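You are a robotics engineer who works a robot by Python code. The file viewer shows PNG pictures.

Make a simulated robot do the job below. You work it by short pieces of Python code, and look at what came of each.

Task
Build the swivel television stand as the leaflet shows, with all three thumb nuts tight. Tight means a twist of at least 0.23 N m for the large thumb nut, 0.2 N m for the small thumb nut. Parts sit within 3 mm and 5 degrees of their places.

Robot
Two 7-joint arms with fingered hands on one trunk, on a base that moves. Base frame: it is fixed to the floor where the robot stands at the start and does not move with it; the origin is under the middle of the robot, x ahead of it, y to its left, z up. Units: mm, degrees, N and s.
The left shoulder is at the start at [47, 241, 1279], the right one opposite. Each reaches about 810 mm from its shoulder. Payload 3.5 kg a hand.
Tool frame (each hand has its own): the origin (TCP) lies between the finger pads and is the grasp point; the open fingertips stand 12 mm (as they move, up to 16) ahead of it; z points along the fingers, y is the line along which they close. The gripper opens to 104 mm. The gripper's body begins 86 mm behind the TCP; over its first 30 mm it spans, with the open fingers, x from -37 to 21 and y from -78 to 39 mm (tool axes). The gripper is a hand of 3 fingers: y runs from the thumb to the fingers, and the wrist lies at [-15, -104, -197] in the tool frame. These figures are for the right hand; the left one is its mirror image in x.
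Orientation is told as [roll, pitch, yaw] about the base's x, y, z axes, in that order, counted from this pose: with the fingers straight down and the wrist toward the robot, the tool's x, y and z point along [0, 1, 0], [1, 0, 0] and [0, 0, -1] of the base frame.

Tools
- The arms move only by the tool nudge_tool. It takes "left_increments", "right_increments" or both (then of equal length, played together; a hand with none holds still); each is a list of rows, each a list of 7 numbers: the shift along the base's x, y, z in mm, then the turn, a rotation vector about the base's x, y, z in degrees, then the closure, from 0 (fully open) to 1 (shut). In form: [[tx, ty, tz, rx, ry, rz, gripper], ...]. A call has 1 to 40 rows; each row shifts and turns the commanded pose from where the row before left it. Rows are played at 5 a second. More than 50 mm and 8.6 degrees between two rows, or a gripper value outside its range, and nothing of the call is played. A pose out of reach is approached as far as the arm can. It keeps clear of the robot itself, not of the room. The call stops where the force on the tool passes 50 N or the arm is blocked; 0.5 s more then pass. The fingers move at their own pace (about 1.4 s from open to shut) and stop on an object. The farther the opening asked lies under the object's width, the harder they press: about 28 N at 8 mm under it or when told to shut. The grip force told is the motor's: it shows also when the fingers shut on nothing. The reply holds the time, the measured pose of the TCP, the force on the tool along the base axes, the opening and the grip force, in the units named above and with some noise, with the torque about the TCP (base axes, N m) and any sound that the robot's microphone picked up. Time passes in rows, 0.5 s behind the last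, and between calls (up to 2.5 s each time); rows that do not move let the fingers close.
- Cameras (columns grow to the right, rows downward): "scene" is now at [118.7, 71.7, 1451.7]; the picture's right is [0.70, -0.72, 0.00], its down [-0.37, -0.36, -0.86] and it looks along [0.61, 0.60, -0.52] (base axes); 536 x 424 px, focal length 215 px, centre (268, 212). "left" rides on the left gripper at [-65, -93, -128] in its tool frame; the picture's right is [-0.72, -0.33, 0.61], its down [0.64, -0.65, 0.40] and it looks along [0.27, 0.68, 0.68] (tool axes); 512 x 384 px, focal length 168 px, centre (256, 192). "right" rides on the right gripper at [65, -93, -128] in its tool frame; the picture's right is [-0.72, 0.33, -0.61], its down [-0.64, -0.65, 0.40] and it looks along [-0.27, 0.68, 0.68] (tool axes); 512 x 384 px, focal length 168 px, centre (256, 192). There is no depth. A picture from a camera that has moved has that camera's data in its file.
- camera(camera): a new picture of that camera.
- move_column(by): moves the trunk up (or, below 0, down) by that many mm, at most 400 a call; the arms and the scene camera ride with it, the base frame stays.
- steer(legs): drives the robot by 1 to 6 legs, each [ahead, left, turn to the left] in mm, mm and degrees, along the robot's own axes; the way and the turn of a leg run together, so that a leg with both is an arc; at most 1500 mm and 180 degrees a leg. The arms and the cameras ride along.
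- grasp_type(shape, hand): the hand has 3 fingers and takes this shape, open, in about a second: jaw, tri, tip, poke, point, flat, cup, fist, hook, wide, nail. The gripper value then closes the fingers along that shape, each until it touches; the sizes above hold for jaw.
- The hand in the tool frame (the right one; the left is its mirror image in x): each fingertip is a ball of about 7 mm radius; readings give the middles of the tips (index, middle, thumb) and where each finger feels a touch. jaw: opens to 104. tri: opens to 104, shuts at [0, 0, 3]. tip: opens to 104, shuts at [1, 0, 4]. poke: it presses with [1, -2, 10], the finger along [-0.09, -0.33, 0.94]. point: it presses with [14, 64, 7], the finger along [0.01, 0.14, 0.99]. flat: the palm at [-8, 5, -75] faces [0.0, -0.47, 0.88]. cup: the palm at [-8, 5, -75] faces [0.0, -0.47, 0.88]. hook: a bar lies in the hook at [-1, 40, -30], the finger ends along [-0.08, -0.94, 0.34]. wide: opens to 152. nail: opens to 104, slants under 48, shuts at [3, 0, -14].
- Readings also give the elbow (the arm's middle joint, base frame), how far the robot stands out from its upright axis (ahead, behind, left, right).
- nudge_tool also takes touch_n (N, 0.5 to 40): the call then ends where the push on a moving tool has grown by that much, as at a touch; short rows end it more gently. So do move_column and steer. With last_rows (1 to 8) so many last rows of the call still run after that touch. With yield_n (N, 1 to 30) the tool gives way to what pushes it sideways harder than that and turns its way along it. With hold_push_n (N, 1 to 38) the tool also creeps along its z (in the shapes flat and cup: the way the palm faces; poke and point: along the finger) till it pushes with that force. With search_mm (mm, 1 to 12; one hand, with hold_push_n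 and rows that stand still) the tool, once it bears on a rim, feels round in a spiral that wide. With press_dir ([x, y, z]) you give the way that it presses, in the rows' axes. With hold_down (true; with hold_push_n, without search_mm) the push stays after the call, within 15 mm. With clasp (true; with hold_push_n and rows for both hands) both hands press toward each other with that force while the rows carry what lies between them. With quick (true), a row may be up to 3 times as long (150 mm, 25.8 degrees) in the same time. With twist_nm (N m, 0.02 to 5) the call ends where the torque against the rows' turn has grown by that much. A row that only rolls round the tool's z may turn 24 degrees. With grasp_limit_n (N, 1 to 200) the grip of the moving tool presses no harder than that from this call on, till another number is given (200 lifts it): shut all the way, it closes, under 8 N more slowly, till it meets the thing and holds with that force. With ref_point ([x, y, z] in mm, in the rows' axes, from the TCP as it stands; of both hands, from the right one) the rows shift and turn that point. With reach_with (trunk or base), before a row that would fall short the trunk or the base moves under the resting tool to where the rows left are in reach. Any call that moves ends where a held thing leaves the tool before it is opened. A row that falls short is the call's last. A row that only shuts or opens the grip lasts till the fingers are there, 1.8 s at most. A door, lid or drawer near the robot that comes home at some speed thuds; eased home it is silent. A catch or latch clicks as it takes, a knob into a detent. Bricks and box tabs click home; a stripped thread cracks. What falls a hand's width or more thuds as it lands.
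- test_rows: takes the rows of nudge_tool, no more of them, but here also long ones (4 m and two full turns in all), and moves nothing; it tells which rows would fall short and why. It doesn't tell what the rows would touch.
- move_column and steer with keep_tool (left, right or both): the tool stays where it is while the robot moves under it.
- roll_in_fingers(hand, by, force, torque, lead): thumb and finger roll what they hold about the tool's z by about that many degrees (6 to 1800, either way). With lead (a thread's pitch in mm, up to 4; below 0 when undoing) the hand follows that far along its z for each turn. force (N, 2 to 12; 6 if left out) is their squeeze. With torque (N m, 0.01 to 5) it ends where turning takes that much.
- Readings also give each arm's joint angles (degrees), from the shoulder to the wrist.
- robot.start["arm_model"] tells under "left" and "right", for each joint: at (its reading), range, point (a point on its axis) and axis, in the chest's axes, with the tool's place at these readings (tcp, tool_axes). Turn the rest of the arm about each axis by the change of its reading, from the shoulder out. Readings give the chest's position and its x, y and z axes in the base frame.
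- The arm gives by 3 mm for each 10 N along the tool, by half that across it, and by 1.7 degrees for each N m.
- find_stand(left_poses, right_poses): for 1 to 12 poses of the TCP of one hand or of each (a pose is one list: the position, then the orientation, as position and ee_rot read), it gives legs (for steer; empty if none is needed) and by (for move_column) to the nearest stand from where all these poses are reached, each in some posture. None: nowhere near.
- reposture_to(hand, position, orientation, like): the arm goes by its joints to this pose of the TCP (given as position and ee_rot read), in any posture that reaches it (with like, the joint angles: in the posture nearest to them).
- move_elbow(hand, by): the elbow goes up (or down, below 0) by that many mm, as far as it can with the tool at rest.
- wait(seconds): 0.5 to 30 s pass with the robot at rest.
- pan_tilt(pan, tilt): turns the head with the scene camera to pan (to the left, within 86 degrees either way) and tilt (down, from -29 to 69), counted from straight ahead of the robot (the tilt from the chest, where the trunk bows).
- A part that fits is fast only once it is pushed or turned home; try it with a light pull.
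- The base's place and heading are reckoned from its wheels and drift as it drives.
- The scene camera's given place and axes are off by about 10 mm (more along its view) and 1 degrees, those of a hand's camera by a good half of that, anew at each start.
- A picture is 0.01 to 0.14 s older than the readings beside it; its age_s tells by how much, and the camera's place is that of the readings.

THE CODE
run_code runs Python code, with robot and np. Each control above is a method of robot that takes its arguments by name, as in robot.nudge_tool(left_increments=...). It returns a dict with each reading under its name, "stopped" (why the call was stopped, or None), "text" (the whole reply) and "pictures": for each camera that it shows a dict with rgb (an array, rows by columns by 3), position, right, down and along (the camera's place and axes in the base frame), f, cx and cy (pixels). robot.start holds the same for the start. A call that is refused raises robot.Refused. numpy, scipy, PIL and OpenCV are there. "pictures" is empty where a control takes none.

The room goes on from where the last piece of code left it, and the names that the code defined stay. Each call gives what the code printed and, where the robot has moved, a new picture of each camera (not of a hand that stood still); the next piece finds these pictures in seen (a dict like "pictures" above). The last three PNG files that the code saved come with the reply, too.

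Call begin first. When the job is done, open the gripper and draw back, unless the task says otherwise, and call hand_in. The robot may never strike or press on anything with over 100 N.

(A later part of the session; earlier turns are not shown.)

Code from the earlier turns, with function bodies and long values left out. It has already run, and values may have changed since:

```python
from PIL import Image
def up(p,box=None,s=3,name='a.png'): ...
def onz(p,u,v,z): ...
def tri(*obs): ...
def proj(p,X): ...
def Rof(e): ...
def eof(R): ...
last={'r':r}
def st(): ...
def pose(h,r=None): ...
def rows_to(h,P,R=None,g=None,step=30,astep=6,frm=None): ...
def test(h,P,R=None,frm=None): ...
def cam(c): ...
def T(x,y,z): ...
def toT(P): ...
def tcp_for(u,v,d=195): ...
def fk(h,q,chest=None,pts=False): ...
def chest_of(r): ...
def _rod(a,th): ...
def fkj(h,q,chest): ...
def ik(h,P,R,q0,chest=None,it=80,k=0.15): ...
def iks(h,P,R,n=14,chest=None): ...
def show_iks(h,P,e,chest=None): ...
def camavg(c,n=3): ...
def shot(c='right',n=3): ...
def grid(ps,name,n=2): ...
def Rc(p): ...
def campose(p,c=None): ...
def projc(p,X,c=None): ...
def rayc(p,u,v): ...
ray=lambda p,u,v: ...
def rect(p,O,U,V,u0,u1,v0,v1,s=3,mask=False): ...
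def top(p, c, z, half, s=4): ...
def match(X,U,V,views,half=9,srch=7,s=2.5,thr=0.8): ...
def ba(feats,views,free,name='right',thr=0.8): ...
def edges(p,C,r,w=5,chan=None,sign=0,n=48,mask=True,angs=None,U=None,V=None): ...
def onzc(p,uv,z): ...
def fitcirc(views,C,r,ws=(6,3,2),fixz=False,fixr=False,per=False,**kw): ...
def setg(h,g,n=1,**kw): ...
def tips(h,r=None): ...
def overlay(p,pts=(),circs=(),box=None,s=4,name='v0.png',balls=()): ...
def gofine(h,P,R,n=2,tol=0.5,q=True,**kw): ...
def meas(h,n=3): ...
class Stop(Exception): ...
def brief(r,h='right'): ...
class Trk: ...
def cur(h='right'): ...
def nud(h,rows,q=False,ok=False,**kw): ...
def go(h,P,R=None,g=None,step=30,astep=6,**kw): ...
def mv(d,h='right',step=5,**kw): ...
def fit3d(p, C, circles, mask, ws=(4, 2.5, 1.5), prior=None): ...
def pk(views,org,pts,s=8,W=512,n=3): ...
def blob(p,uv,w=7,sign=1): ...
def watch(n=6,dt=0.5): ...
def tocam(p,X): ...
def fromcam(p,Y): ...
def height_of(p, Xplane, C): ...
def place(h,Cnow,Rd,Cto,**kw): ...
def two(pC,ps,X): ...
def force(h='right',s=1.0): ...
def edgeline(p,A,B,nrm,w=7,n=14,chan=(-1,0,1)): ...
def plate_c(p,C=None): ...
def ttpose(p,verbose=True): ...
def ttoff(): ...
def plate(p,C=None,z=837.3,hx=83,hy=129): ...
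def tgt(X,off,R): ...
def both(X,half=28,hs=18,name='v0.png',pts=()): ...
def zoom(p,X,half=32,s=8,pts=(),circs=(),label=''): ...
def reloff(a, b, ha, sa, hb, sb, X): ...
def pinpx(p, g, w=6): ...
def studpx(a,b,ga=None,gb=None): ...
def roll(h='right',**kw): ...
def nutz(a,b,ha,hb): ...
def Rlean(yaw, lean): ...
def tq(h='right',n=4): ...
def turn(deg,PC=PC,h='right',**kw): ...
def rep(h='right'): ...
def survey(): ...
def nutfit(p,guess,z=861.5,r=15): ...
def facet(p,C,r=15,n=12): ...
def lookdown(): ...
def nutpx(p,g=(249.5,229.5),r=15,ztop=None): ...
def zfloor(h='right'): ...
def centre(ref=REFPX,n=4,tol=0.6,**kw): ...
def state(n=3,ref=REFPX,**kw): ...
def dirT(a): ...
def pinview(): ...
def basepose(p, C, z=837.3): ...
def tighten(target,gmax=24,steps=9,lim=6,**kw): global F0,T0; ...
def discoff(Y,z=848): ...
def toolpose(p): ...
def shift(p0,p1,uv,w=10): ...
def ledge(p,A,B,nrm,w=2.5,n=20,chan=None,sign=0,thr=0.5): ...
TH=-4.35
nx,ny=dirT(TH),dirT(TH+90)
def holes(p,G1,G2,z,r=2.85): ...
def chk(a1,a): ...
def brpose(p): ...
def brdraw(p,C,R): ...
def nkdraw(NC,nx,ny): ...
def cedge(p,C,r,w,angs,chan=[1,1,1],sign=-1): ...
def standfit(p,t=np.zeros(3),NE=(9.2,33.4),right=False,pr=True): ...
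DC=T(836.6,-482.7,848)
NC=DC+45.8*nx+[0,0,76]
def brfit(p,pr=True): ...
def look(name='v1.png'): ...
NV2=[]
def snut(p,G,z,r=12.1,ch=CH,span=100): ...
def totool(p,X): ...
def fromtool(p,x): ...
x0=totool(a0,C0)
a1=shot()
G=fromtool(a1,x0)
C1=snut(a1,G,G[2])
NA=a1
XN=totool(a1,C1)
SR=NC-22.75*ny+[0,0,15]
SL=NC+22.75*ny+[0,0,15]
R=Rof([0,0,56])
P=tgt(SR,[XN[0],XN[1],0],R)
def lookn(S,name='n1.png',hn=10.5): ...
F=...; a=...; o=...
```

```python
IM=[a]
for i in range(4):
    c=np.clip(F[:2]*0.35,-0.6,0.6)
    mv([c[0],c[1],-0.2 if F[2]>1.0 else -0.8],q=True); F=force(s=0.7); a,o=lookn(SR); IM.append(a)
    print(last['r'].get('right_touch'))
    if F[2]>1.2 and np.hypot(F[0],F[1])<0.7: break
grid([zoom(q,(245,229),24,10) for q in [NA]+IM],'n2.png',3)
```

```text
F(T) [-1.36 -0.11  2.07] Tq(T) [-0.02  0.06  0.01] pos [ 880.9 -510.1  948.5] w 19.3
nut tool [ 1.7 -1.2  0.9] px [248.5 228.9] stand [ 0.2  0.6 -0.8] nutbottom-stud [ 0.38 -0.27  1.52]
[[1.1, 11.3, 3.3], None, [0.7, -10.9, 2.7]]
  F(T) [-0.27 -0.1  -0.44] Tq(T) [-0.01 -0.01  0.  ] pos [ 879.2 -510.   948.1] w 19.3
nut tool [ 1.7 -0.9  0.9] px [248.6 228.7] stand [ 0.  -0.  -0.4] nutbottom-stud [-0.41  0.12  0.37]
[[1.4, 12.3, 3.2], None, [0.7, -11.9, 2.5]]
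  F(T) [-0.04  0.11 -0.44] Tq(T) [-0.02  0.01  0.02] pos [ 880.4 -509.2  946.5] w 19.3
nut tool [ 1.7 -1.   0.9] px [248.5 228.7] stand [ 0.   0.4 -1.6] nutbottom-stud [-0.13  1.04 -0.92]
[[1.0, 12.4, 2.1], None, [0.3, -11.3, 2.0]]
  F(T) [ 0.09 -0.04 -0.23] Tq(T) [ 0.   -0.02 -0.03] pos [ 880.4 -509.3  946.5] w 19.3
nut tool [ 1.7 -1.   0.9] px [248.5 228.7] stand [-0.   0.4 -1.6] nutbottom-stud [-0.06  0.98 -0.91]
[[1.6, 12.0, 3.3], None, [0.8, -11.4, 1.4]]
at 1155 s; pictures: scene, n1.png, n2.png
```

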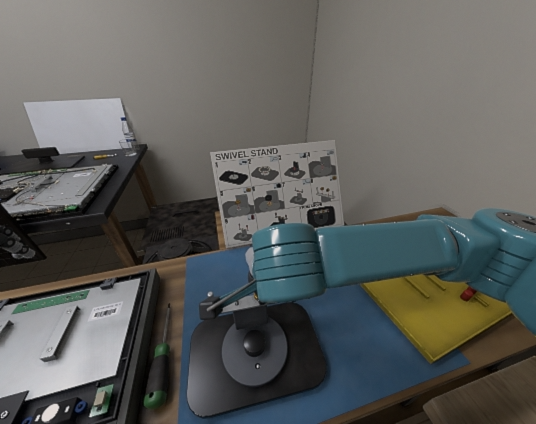

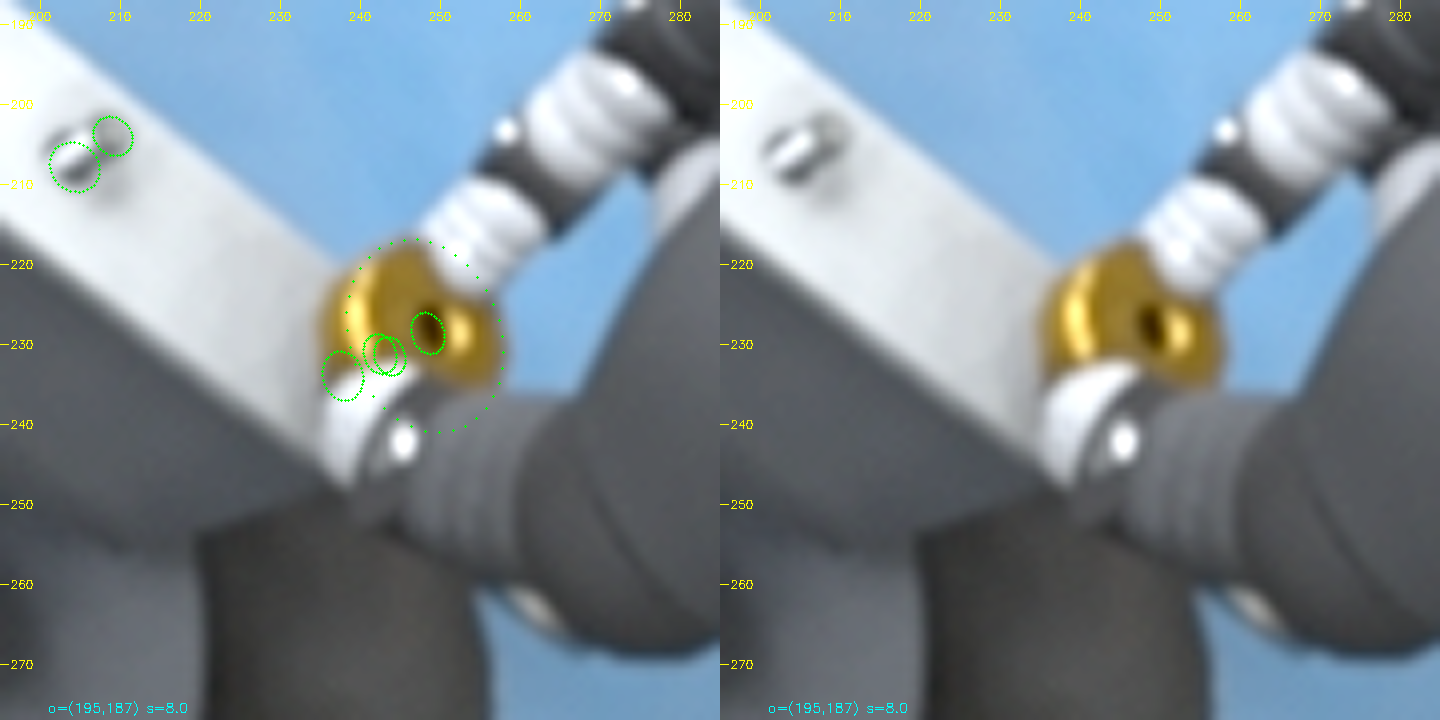

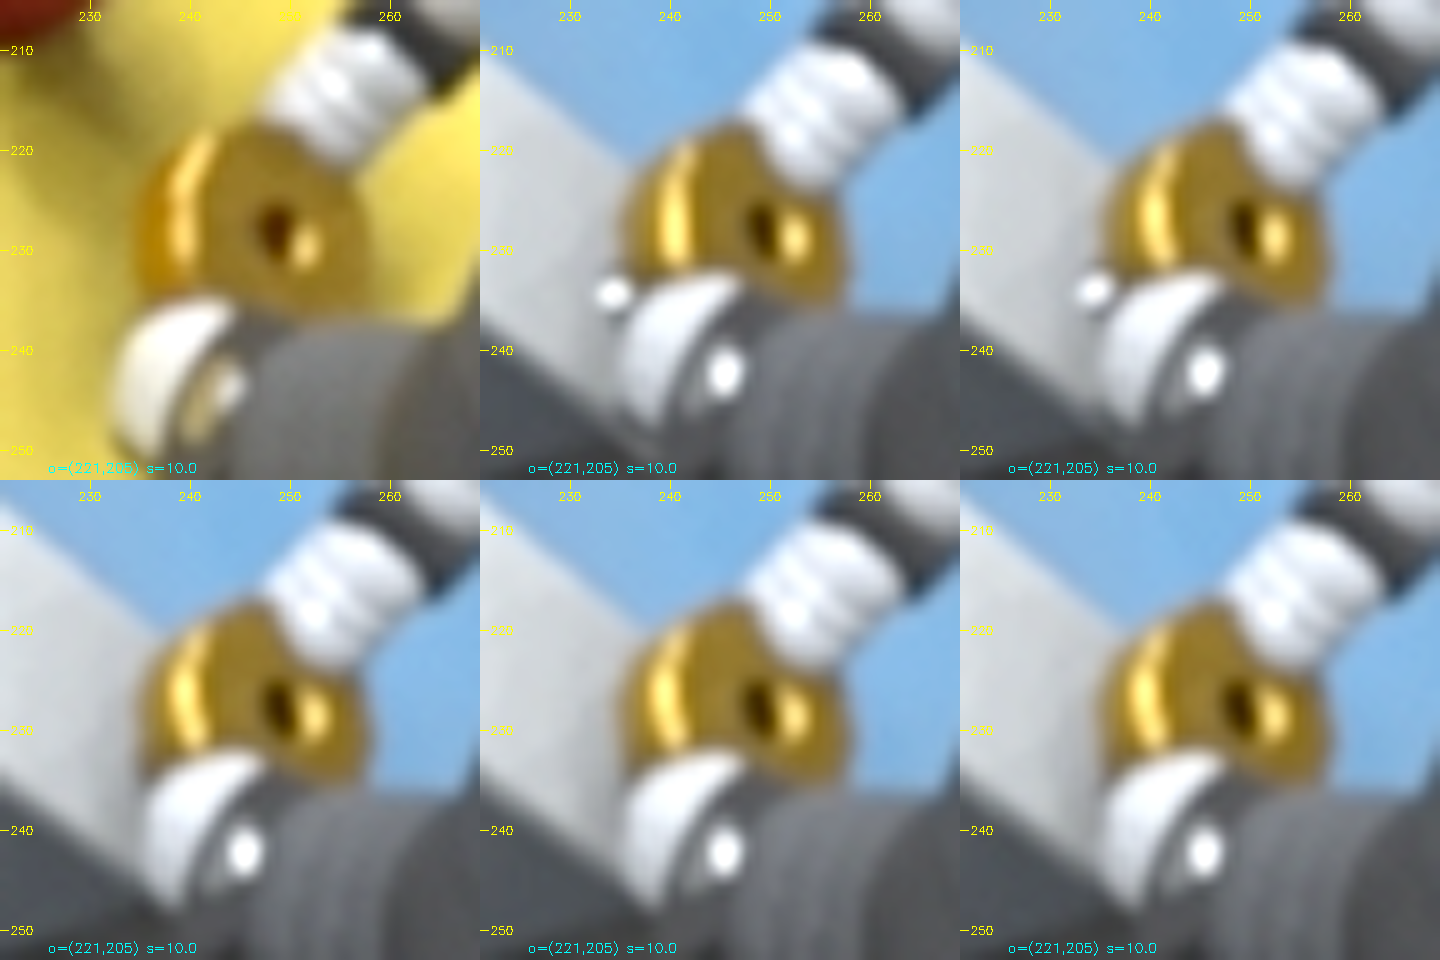

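```python
for i in range(6):
    c=np.clip(F[:2]*0.3,-0.5,0.5) if np.hypot(*F[:2])>0.5 else [0,0]
    mv([c[0],c[1],-0.7],q=True); F=force(s=0.7); a,o=lookn(SR)
    if F[2]>1.0: break
print(last['r'].get('right_touch'))
```

```text
F(T) [-0.78 -0.28 -0.28] Tq(T) [ 0.    0.   -0.01] pos [ 879.8 -508.9  945.7] w 19.4
nut tool [ 1.5 -1.2  0.9] px [248.6 229.1] stand [-0.8 -0.7 -0.7] nutbottom-stud [-0.45  0.55 -1.92]
  F(T) [-1.03 -0.53 -0.57] Tq(T) [-0.02 -0.03 -0.02] pos [ 879.2 -509.1  943.5] w 19.4
nut tool [ 1.4 -1.3  0.9] px [248.7 229.1] stand [-0.5  0.  -1.1] nutbottom-stud [-1.04  0.15 -3.04]
  F(T) [-1.56  1.52 -0.51] Tq(T) [0.01 0.01 0.01] pos [ 879.1 -510.3  944.1] w 19.0
nut tool [ 2.3 -1.7  0.9] px [247.8 228.9] stand [-0.8  0.5 -1.3] nutbottom-stud [-0.98  0.67 -3.09]
  F(T) [-1.01  0.48  1.5 ] Tq(T) [-0.02 -0.02  0.03] pos [ 878.9 -510.2  943.6] w 19.0
nut tool [ 1.9 -0.9  0.9] px [248.5 228.6] stand [-0.8  0.5 -1.3] nutbottom-stud [-0.3   0.37 -3.55]
[[0.7, 12.3, 2.3], None, [0.6, -12.2, 1.7]]
at 1159 s; pictures: scene, n1.png
```

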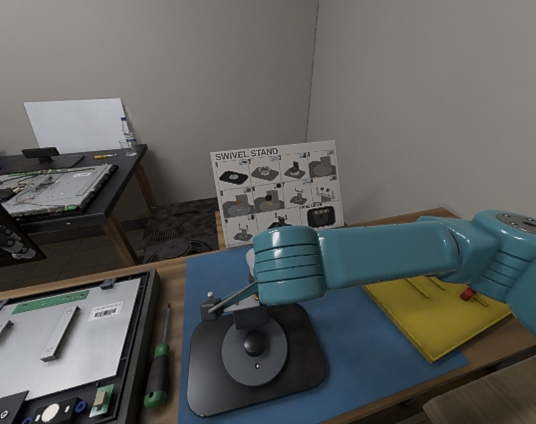

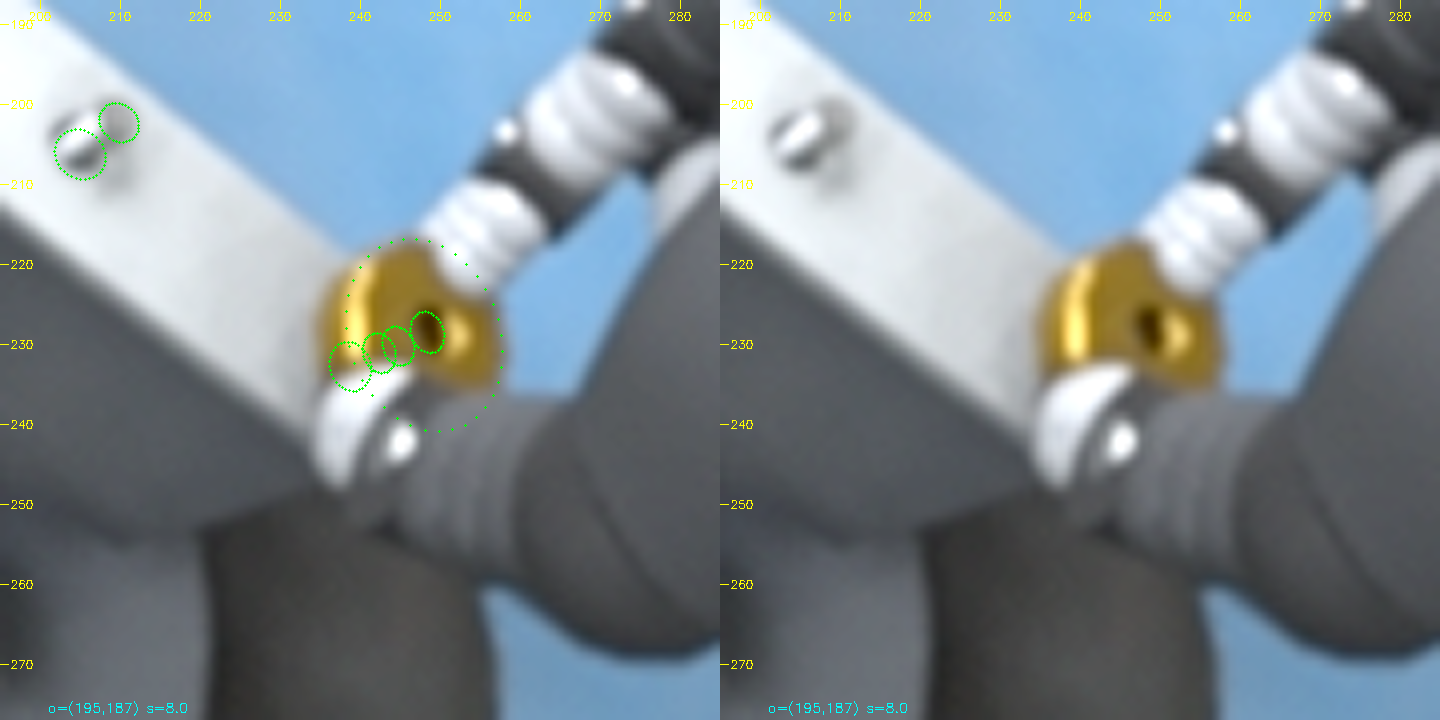

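```python
setg('right',0.69,3); force(s=0.5)
a,o=lookn(SR); a_open=a
mv([0,0,-1.5],q=True); force(s=0.5)
a,o=lookn(SR)
r=roll(by=540,force=6,lead=0.9,torque=0.1)
force(s=0.5)
a,o=lookn(SR,'n2.png')
grid([zoom(a_open,(245,229),30,12),zoom(a,(245,229),30,12)],'n1.png')
```

```text
g 0.69 w 29.8 gf 0.1 [[0.0, 23.5, 3.8], [-9.2, -4.1, -48.2], [0.1, -23.2, 2.9]] F [-0.9, 0.0, 0.5]
  F(T) [-0.02  0.19 -0.24] Tq(T) [ 0.01  0.01 -0.01] pos [ 881.8 -509.9  942.8] w 29.7
nut tool [ 1.8 -0.4  0.9] px [248.7 228.2] stand [-1.9 -0.9 -2.2] nutbottom-stud [ 0.31  0.1  -4.07]
  F(T) [ 0.25  0.04 -0.1 ] Tq(T) [ 0.01 -0.03  0.01] pos [ 878.7 -509.6  941.9] w 29.7
nut tool [0.8 1.7 0.9] px [250.1 227.1] stand [ 0.3 -0.9 -2.4] nutbottom-stud [ 1.32 -0.67 -5.44]
t 1191.2 stop: None | T [ 878.9 -510.5  941.1] rot [-0.3, -0.2, 55.7] F [0.9, 0.6, -1.2] Tq [-0.01, -0.03, 0.04] w 22.2 gf 0.1
   extra {'right_mean force': [0.81, 0.98, 0.06], 'fingers rolled': 538.0, 'strokes': 13}
fingers rolled: 538.0
strokes: 13
[[7.1, 19.1, 5.3], [-8.3, -2.9, -51.7], [-6.6, -19.9, 2.8]]
  F(T) [-0.01  0.    0.12] Tq(T) [ 0.01 -0.02 -0.03] pos [ 879.  -510.4  941.1] w 27.3
nut tool [1.1 0.1 0.9] px [249.3 228.2] stand [-0.2 -0.2 -0.2] nutbottom-stud [ 0.41 -0.42 -6.54]
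at 1192 s; pictures: scene, right, n2.png, n1.png
```

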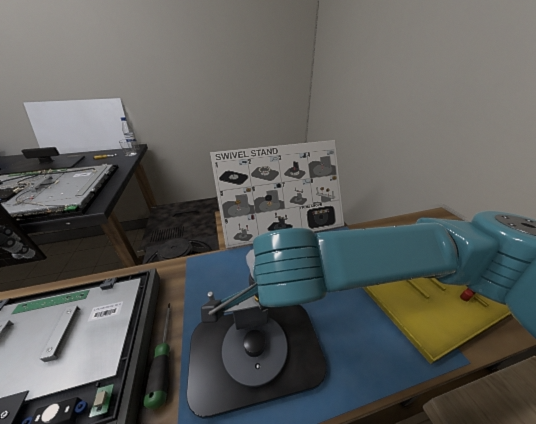

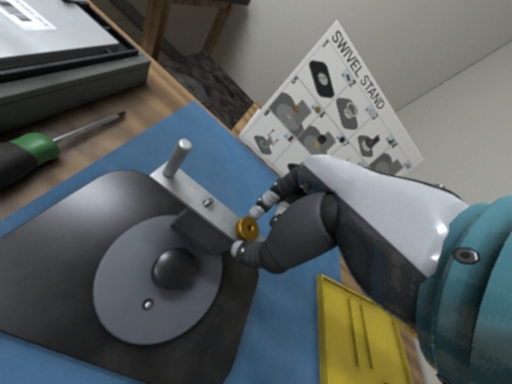

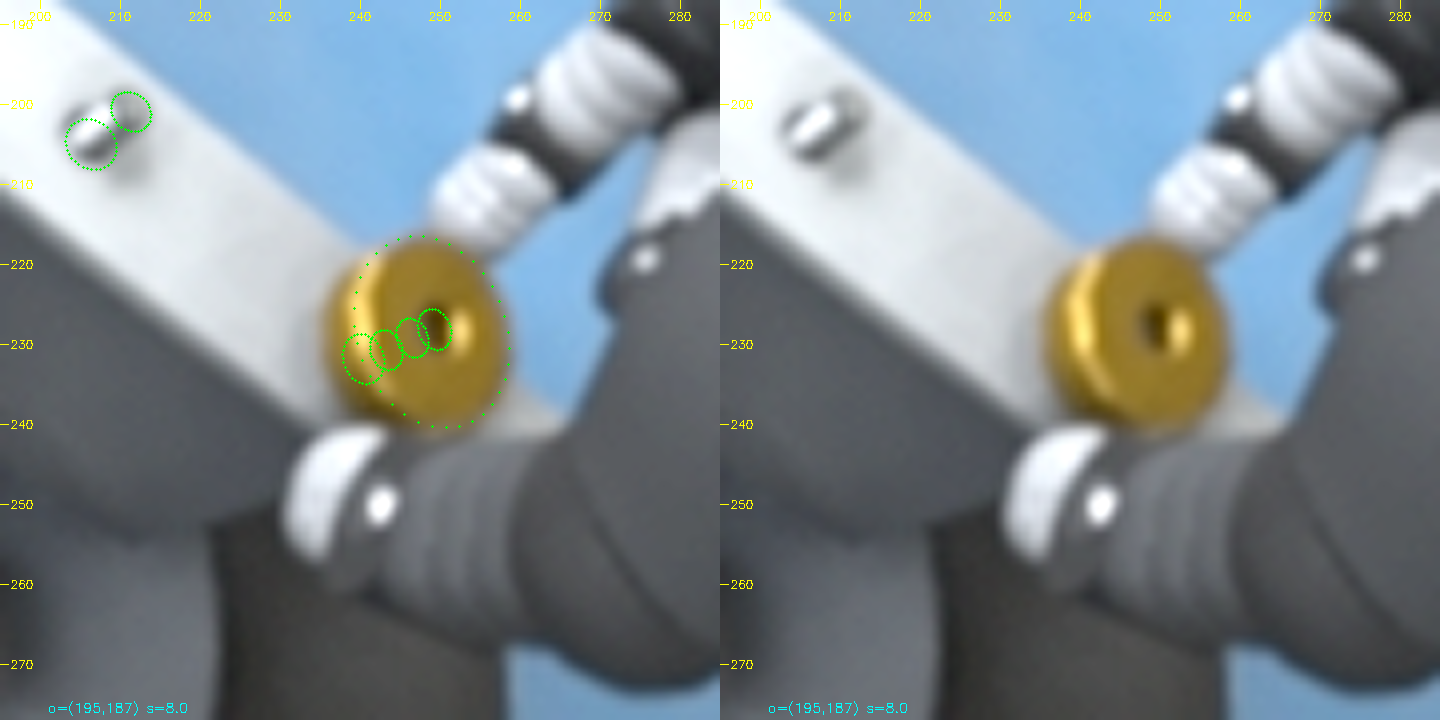

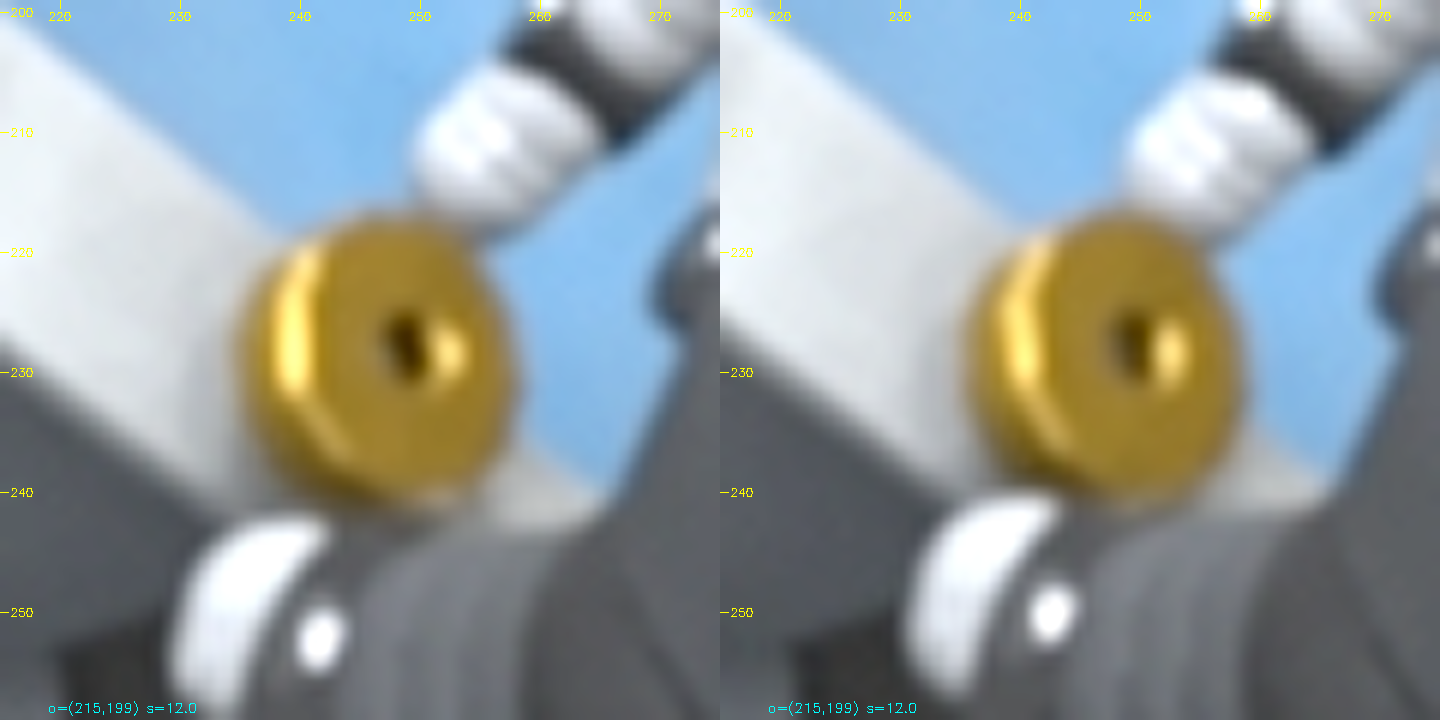

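```python
def nuth(S,a=None,bias=(0.0,0.5),pr=True):
    a=a or shot(n=3); t=standfit(a,pr=False); A=S+t+bias[0]*nx+bias[1]*ny
    G=fromtool(a,[1,-0.5,1]); C=snut(a,G,G[2],ch=[1,0,-1])
    for it in range(2):
        o=campose(a)[0]; d=C-o; k=((A-o)[:2]@d[:2])/(d[:2]@d[:2]); X=o+k*d
        C=snut(a,X,X[2],ch=[1,0,-1])
    if pr: print('nut top z %.2f'%(X[2]-t[2]),'resid',toT(np.r_[(X-A)[:2],0])[:2],'tool',totool(a,C).round(1),'px',projc(a,C).round(1))
    return a,C
nuth(SR,a_open); nuth(SR,a)
r=roll(by=720,force=6,lead=1.25,torque=0.1)
force(s=0.5); a,C=nuth(SR)
grid([zoom(a,(245,229),30,12)],'n1.png',1)
```

```text
nut top z 945.93 resid [-0.09 -0.11] tool [ 2.1 -0.8  0.4] px [248.6 228.2]
nut top z 943.85 resid [-0.34 -0.4 ] tool [ 1.6 -0.6  0. ] px [249.3 228.2]
t 1241.6 stop: the twist at the wrist rose to the torque asked for | T [ 880.4 -510.   938.4] rot [0.3, 0.2, 53.6] F [0.8, 1.0, 0.2] Tq [0.02, 0.0, 0.01] w 27.0 gf 0.1
   extra {'right_mean force': [-0.08, 0.2, 0.07], 'fingers rolled': 629.0, 'strokes': 17}
fingers rolled: 629.0
strokes: 17
stopped: the twist at the wrist rose to the torque asked for
[[-0.2, 21.1, 4.0], [-9.4, -5.0, -48.6], [-1.6, -20.7, 2.6]]
  F(T) [-0.29 -0.06 -0.09] Tq(T) [ 0.02 -0.02 -0.02] pos [ 880.4 -510.1  938.4] w 27.0
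nut top z 941.74 resid [-0.35 -0.38] tool [ 0.9 -1.8 -1.7] px [250.4 229.1]
at 1242 s; pictures: scene, right, n1.png
```

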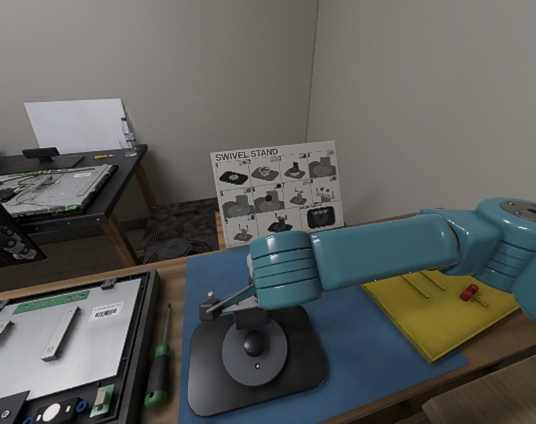

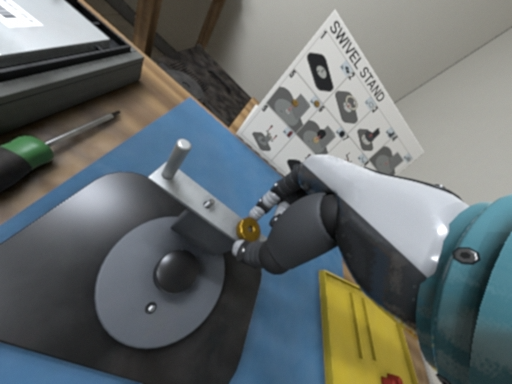

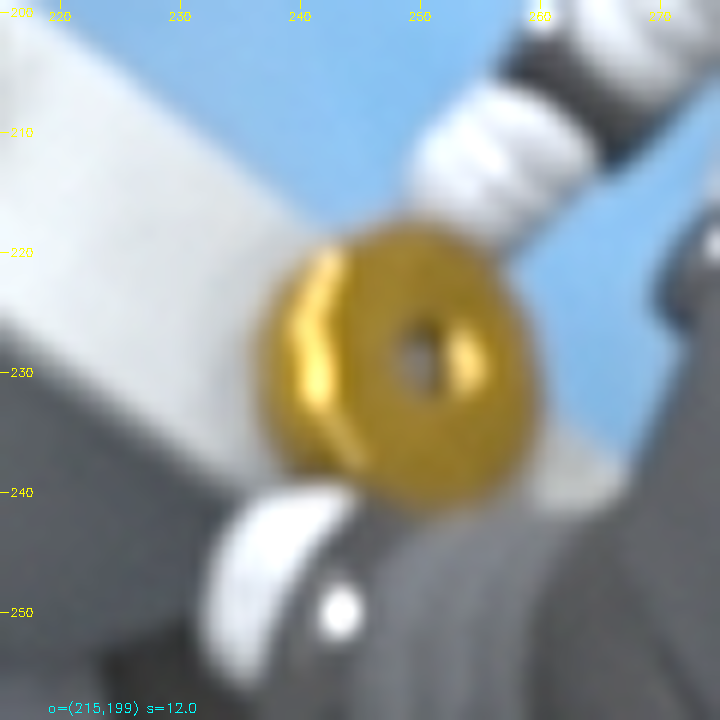

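```python
def ttang(a,t=None):
    t=standfit(a,pr=False) if t is None else t
    H,_=fitcirc([a],DC+t-37.3*nx,4.6,ws=(2,1.5),fixz=True,chan=[1,1,1],sign=1,mask=False)
    d=DC+t-H; e=ledge(a,NC+t+[0,0,4.3]+12.4*nx+55*ny,NC+t+[0,0,4.3]+12.4*nx-5*ny,nx,w=4,n=30,chan=[1,0,0],sign=-1); Q=onzc(a,e,928.3+t[2])-NC-t
    k=np.polyfit(Q@ny,Q@nx,1)
    print('turntable by hole %.2f (r %.1f) by bracket edge %.2f'%(np.degrees(np.arctan2(d[1],d[0]))-60,np.linalg.norm(d[:2]),TH-np.degrees(k[0])),'stand',toT(t).round(1))
ttang(a_open); ttang(a); ttang(NV2[0])
setg('right',0.66,2)
REFS=projc(a,fromtool(a,[0.5,-0.7,-1.5])); print(REFS)
KW=dict(ref=REFS,r=12.1,ztop=130.2)
p=centre(**KW)
print(toT(cur()[0]),last['r']['right_ee_rot'])
```

```text
circle [ 798.45 -481.32  845.79] r 5.17 n 48 views 1 mad 0.11
turntable by hole -3.57 (r 36.3) by bracket edge -4.31 stand [-1.9 -0.9 -2.2]
circle [ 799.   -480.72  846.05] r 5.17 n 48 views 1 mad 0.12
turntable by hole -3.83 (r 36.3) by bracket edge -4.92 stand [-1.4 -0.4 -2. ]
circle [ 801.29 -481.23  848.08] r 5.28 n 48 views 1 mad 0.21
turntable by hole -3.39 (r 36.3) by bracket edge -4.27 stand [ 0.9 -0.7  0.1]
g 0.66 w 34.2 gf 0.0 [[0.5, 25.2, 3.4], [-8.2, -3.8, -46.8], [-0.3, -25.0, 3.5]] F [0.4, 0.8, -0.2]
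[250.96 228.57]
   px [250.41 229.1 ] off [ 0.25 -1.  ] facet 0.02 13.1
   px [250.47 229.1 ] off [ 0.19 -0.94] facet 0.03 12.6
   px [250.74 228.38] off [0.28 0.01] facet 0.01 10.1
[ 879.22 -509.76  938.13] [0.3, 0.2, 53.6]
at 1244 s; pictures: scene, right
```

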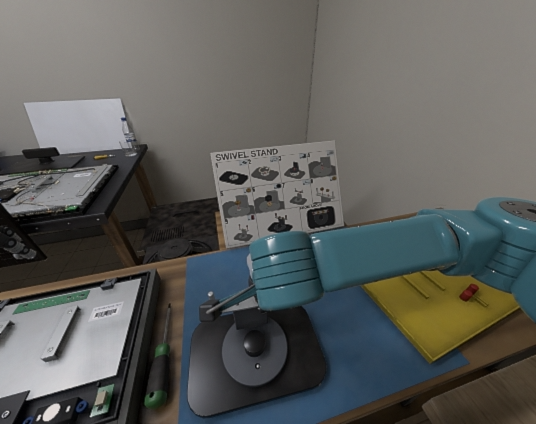

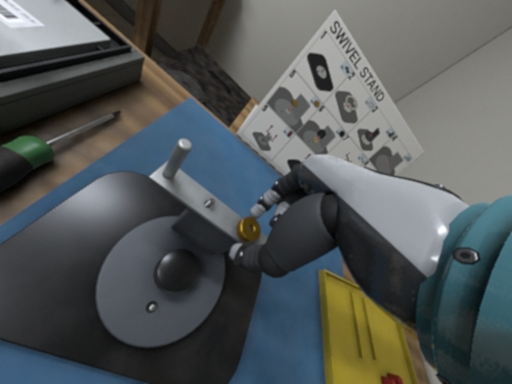

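```python
IM,t=tighten(0.255,gmax=22,steps=8,**KW)
ttang(IM[-1])
grid([zoom(q,(248,229),24,7.5) for q in IM],'n2.png',4)
```

```text
free [0. 0. 0.] [ 0.16 -0.12  0.1 ]
g 0.92 w 17.3 gf 8.7 [[0.1, 16.6, 4.1], [-8.5, -2.5, -56.2], [0.2, -18.0, 3.0]] F [2.2, 2.8, 0.9]
[[-1.9, 12.4, 3.5], None, [0.5, -11.6, 2.6]]
yaw 53.7 z 937.7 Tz 0.033 Ftool [ 0.3  2.4 -0. ] off [-0.1 -0.6] w 17.3 gf 8.1 [0.1, 16.6, 4.1] [0.2, -18.0, 3.0]
g 0.92 w 16.8 gf 21.0 [[1.7, 14.5, 3.2], [-8.4, -1.7, -57.7], [0.1, -16.6, 2.9]] F [1.7, 0.4, 0.1]
yaw 53.7 z 937.6 Tz 0.030 Ftool [-1.6  1.9 -0.1] off [ 0.4 -0.4] w 16.3 gf 22.2 [1.7, 14.5, 3.2] [0.0, -17.3, 2.5]
yaw 49.7 z 937.8 Tz 0.086 Ftool [-1.7  1.7  0. ] off [ 1.6 -0.5] w 14.4 gf 21.5 [2.8, 15.9, 4.9] [1.5, -16.3, 2.8]
yaw 46.0 z 937.6 Tz 0.138 Ftool [-2.3  0.7  0.1] off [ 0.7 -0.9] w 15.1 gf 21.6 [0.6, 15.2, 4.1] [1.5, -16.9, 3.5]
yaw 42.0 z 937.6 Tz 0.134 Ftool [-0.6  0.8 -0.1] off [ 0.2 -1.3] w 14.7 gf 21.8 [0.6, 15.2, 4.1] [0.2, -17.5, 3.8]
yaw 38.1 z 937.6 Tz 0.180 Ftool [ 0.3  0.4 -0.2] off [-0.2 -1.2] w 14.8 gf 21.9 [0.6, 15.2, 4.1] [-0.7, -17.1, 2.7]
yaw 34.5 z 937.6 Tz 0.179 Ftool [ 0.1 -0.3 -0.2] off [ 0.2 -1.5] w 14.8 gf 22.2 [0.6, 15.2, 4.1] [0.8, -16.8, 2.7]
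yaw 31.2 z 937.7 Tz 0.220 Ftool [0.3 0.7 0. ] off [ 0.2 -1.4] w 14.8 gf 21.9 [1.0, 14.9, 3.5] [-0.7, -17.0, 2.5]
yaw 29.2 z 937.7 Tz 0.179 Ftool [-0.1  0.7  0. ] off [ 0.3 -1.4] w 14.8 gf 22.1 [1.0, 14.9, 3.5] [0.7, -17.0, 3.2]
yaw 26.3 z 937.6 Tz 0.227 Ftool [0.1 0.6 0.1] off [ 0.1 -1.3] w 15.3 gf 21.6 [1.0, 14.9, 3.5] [-0.5, -17.1, 2.3]
[[-0.3, 12.6, 3.7], None, [1.8, -13.2, 2.0]]
circle [ 799.67 -479.99  847.26] r 5.18 n 48 views 1 mad 0.12
turntable by hole -3.15 (r 36.5) by bracket edge -5.03 stand [-0.5  0.7 -0.7]
at 1275 s; pictures: scene, right, n2.png
```

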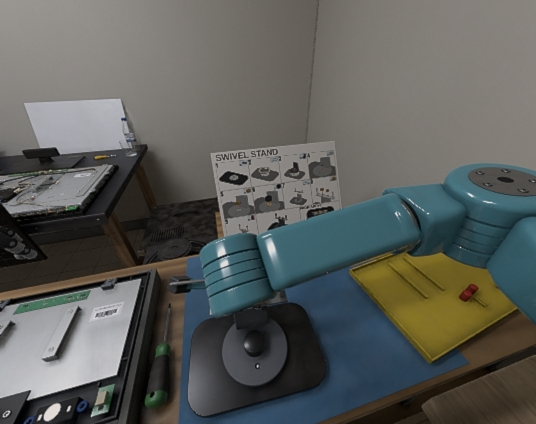

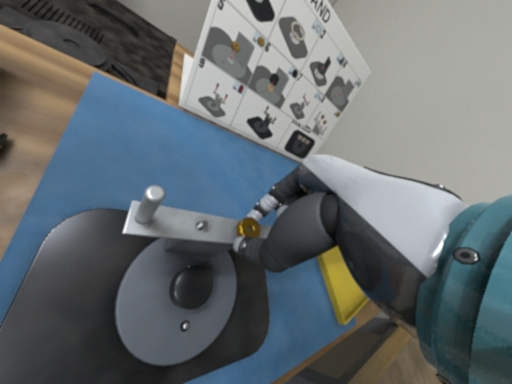

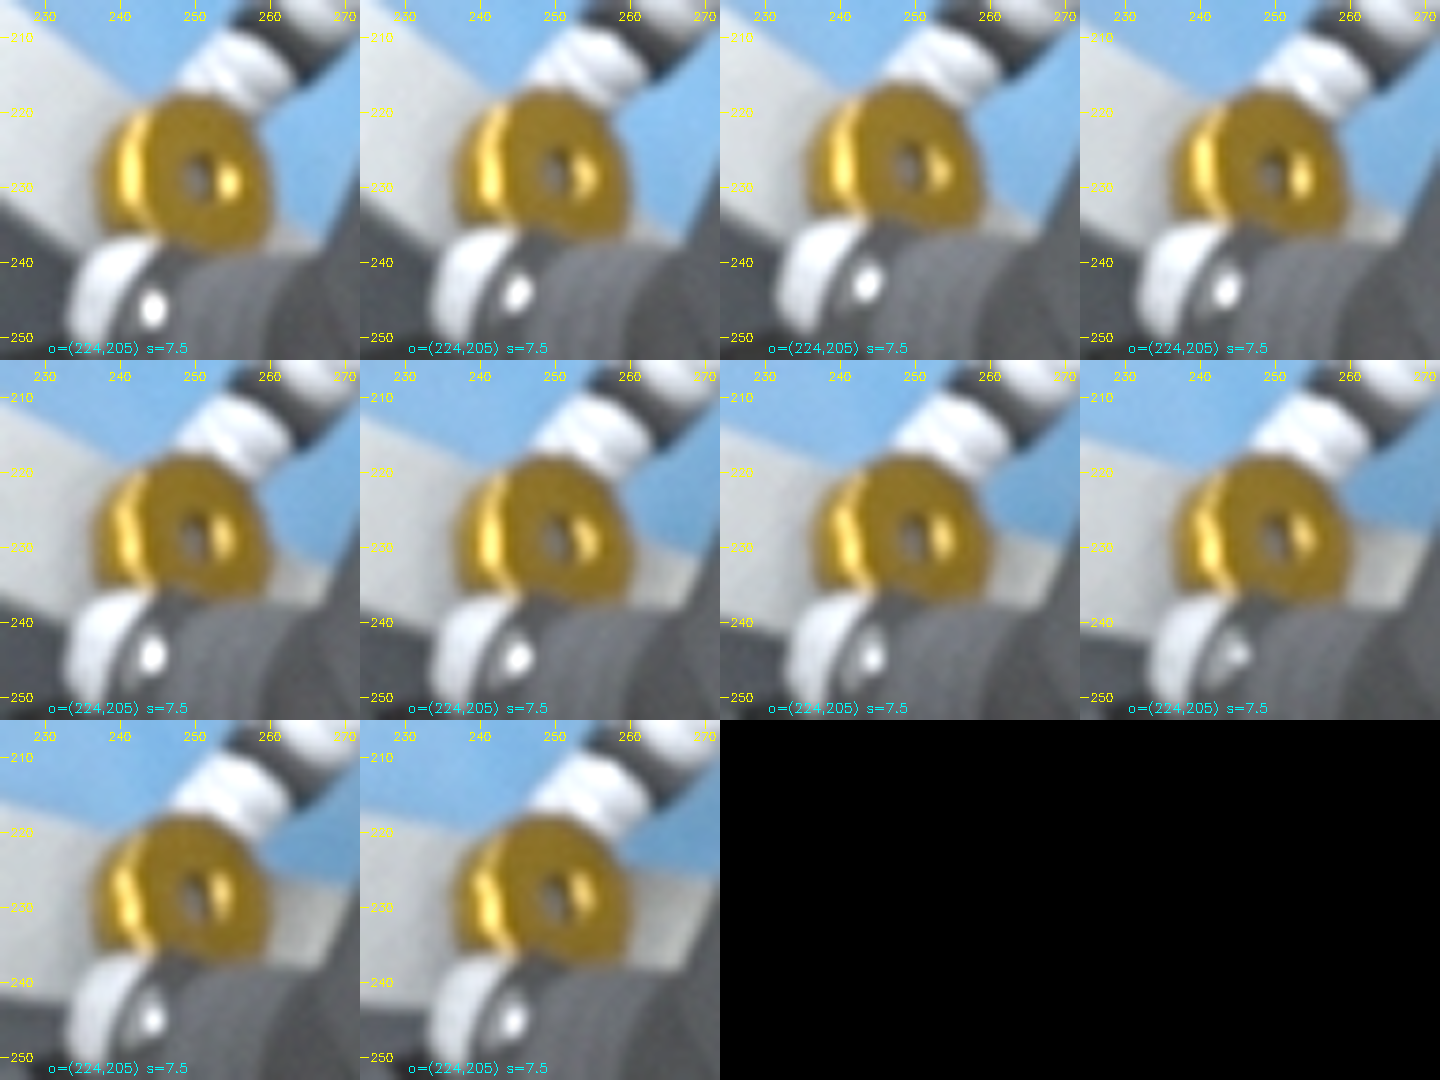

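```python
def more(n,target,da=4,**kw):
    IM=[]; t,Ft,d,p=state(4,**kw); hist=[t]
    for i in range(n):
        R=cur()[1]; c=R@np.r_[np.clip(Ft[:2]*0.08,-0.5,0.5),0]
        nud('right',[[c[0]/2,c[1]/2,0,0,0,-da/2,0.92]]*2,q=True)
        t,Ft,d,p=state(6,**kw); IM.append(p); hist.append(t); tc=last['r'].get('right_touch')
        if np.abs(d).max()>4 or np.linalg.norm(Ft)>7 or t>target or (tc and tc[1] is not None): break
    print(tc); return IM,t
IM,t=more(3,0.27,**KW)
ttang(IM[-1])
grid([zoom(q,(260,229),48,5) for q in IM],'n2.png',3)
```

```text
yaw 26.3 z 937.6 Tz 0.217 Ftool [ 0.2  0.5 -0. ] off [ 0.2 -1.4] w 15.3 gf 22.1 [1.0, 14.9, 3.5] [-0.5, -17.1, 2.3]
yaw 22.2 z 937.8 Tz 0.414 Ftool [1.2 2.7 0.1] off [ 0.2 -1.3] w 15.2 gf 22.1 [0.2, 15.8, 4.5] [-0.9, -18.3, 3.5]
[[-2.4, 14.2, 6.7], None, [2.3, -12.4, 3.2]]
circle [ 799.41 -480.1   848.21] r 5.21 n 48 views 1 mad 0.12
turntable by hole -3.19 (r 36.5) by bracket edge -5.20 stand [-0.8  0.6  0.2]
at 1280 s; pictures: scene, right, n2.png
```

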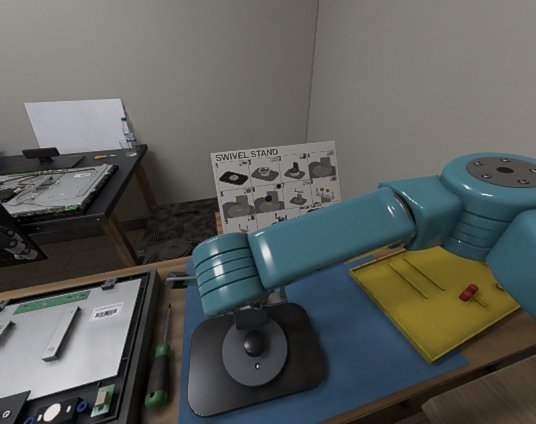

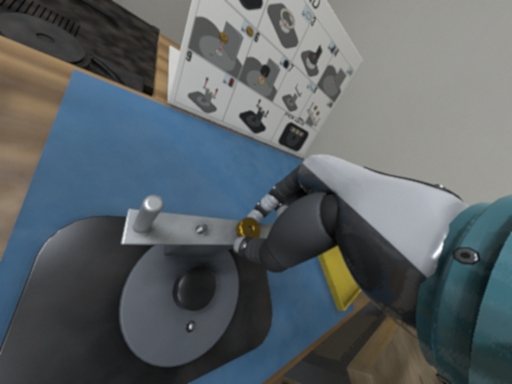

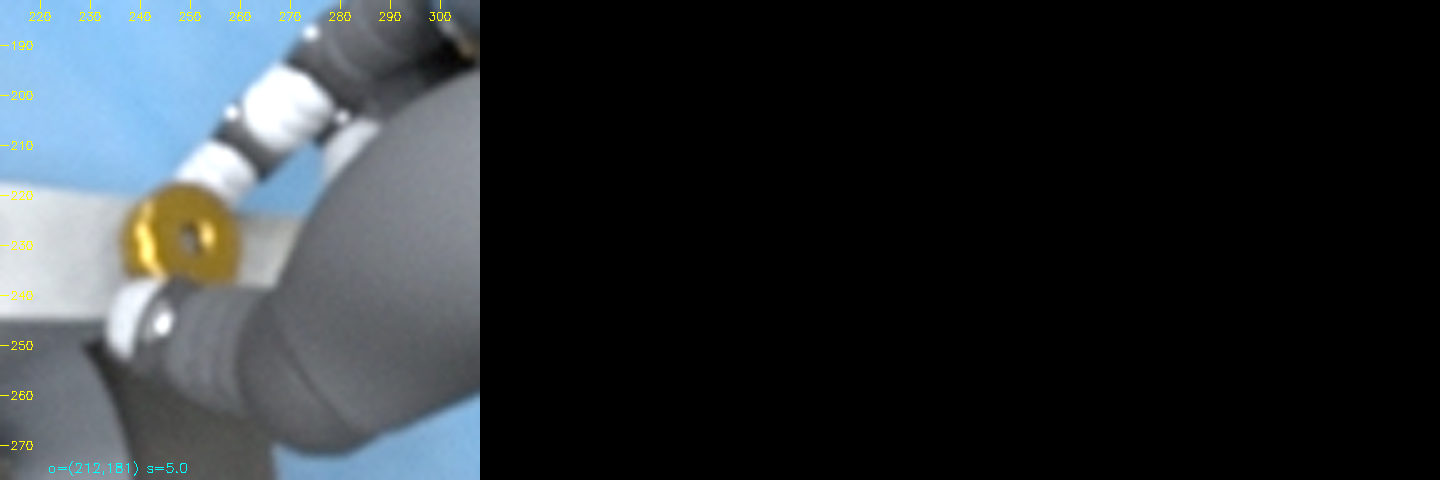

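```python
nud('right',[[0,0,0,0,0,3,0.92]]*2,q=True); state(3,**KW)
setg('right',0.64,3,grasp_limit_n=8); force(s=0.5)
P,R=cur(); go('right',P+[0,0,0.8],Rof([0,0,70]),astep=4,touch_n=4)
force(s=0.5)
a,C=nuth(SR); ttang(a)
p=centre(**KW)
a,C=nuth(SR)
Image.fromarray(top(a,toT(C)[:2],C[2],20,14)).save('n1.png')
```

```text
yaw 27.9 z 937.0 Tz 0.184 Ftool [-3.2  1.   0. ] off [ 0.8 -1.1] w 15.0 gf 22.1 [1.1, 14.3, 4.0] [1.5, -17.3, 3.1]
g 0.64 w 37.1 gf 0.0 [[-0.1, 26.0, 3.3], [-8.9, -3.8, -48.2], [0.4, -27.2, 3.1]] F [0.4, 0.4, -1.1]
  F(T) [ 0.05  0.09 -0.18] Tq(T) [-0.01 -0.01  0.01] pos [ 880.1 -510.   937.3] w 37.2
t 1287.5 stop: None | T [ 880.7 -508.8  938.2] rot [-0.5, 0.1, 70.0] F [-1.2, -0.8, -0.1] Tq [0.01, 0.02, 0.02] w 37.2 gf 0.1
  F(T) [-0.13 -0.47  0.23] Tq(T) [-0.01  0.   -0.01] pos [ 880.7 -508.8  938.3] w 37.2
nut top z 942.35 resid [-0.24 -0.47] tool [ 0.5 -0.2  0.2] px [250.1 228.6]
circle [ 799.55 -480.24  846.37] r 5.13 n 48 views 1 mad 0.12
turntable by hole -4.42 (r 36.1) by bracket edge -5.29 stand [-1.1 -0.3 -1.6]
   px [250.07 228.73] off [ 0.72 -0.89] facet 0.01 -10.1
   px [250.76 228.12] off [0.38 0.29] facet 0.03 -14.4
nut top z 942.49 resid [-0.09 -0.18] tool [ 0.2  0.7 -0. ] px [250.8 228. ]
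at 1289 s; pictures: scene, right, n1.png
```

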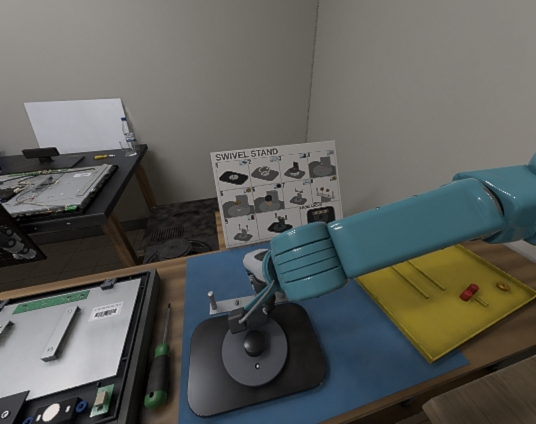

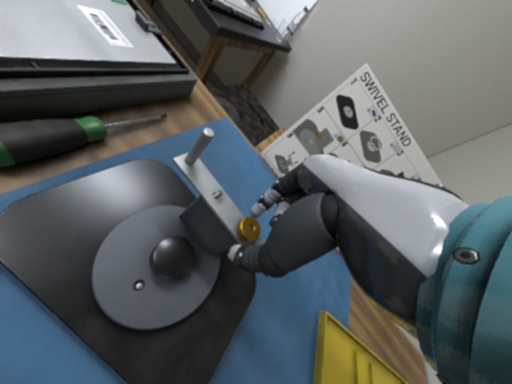

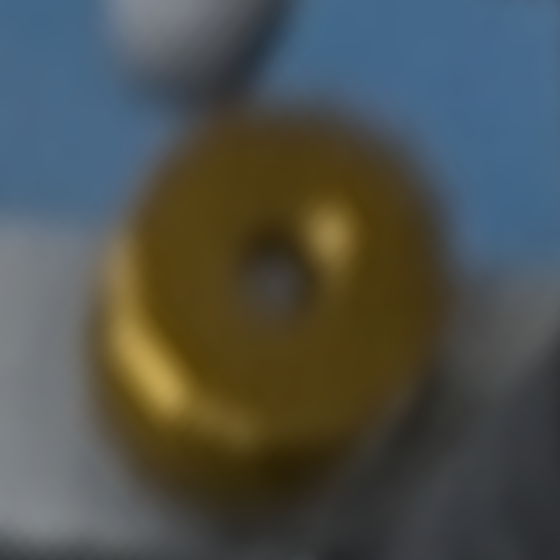

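```python
mv([0,0,-0.8],q=True)
REFS=projc(a,fromtool(a,[0.5,-0.7,-0.8])); KW=dict(ref=REFS,r=12.1,ztop=131)
p=centre(**KW)
IM,t=tighten(0.275,gmax=22,steps=8,**KW)
ttang(IM[-1])
grid([zoom(q,(248,229),24,7.5) for q in IM],'n2.png',4)
```

```text
px [251.44 227.5 ] off [-0.25  2.02] facet 0.07 -13.7
   px [251.08 229.31] off [-0.74 -0.12] facet 0.03 -11.5
   px [250.74 228.67] off [-0.15  0.24] facet 0.03 -9.9
free [-0.01  0.    0.01] [ 0.03 -0.07 -0.16]
g 0.92 w 18.5 gf 7.7 [[0.9, 17.7, 4.0], [-10.0, -3.4, -56.7], [-0.4, -18.4, 3.0]] F [1.2, -0.3, 0.8]
[[-0.4, 11.6, 4.0], None, [1.0, -11.7, 3.2]]
yaw 70.0 z 936.6 Tz -0.008 Ftool [-0.8  0.2 -0.2] off [-0.   0.5] w 19.2 gf 8.5 [0.4, 16.9, 4.4] [-0.4, -18.4, 3.0]
g 0.92 w 18.8 gf 21.9 [[-0.1, 16.5, 4.2], [-9.1, -2.7, -58.1], [0.2, -16.9, 2.7]] F [1.9, -0.4, -0.3]
yaw 69.7 z 937.8 Tz -0.013 Ftool [-2.7 -0.2 -0.2] off [0.9 0.7] w 18.7 gf 21.8 [-0.1, 16.5, 4.2] [0.2, -16.9, 2.7]
yaw 65.9 z 937.1 Tz 0.002 Ftool [-4.4 -0.1 -0.2] off [1.6 1.2] w 17.9 gf 21.7 [-0.1, 16.5, 4.2] [0.2, -15.9, 1.9]
yaw 61.8 z 937.1 Tz 0.030 Ftool [-4.9 -1.9 -0.1] off [2.3 0.6] w 17.4 gf 22.0 [-0.5, 16.2, 4.3] [-0.2, -15.4, 2.1]
yaw 57.7 z 937.3 Tz 0.096 Ftool [-7.5 -0.1  0. ] off [5.6 0.7] w 17.4 gf 22.1 [1.1, 13.9, 3.2] [-0.2, -15.0, 1.6]
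[[1.9, 9.4, 4.0], None, [3.2, -11.3, 2.1]]
circle [ 800.95 -480.11  847.15] r 5.10 n 48 views 1 mad 0.16
turntable by hole -3.56 (r 36.2) by bracket edge -4.81 stand [ 0.4  0.4 -0.9]
at 1307 s; pictures: scene, right, n2.png
```

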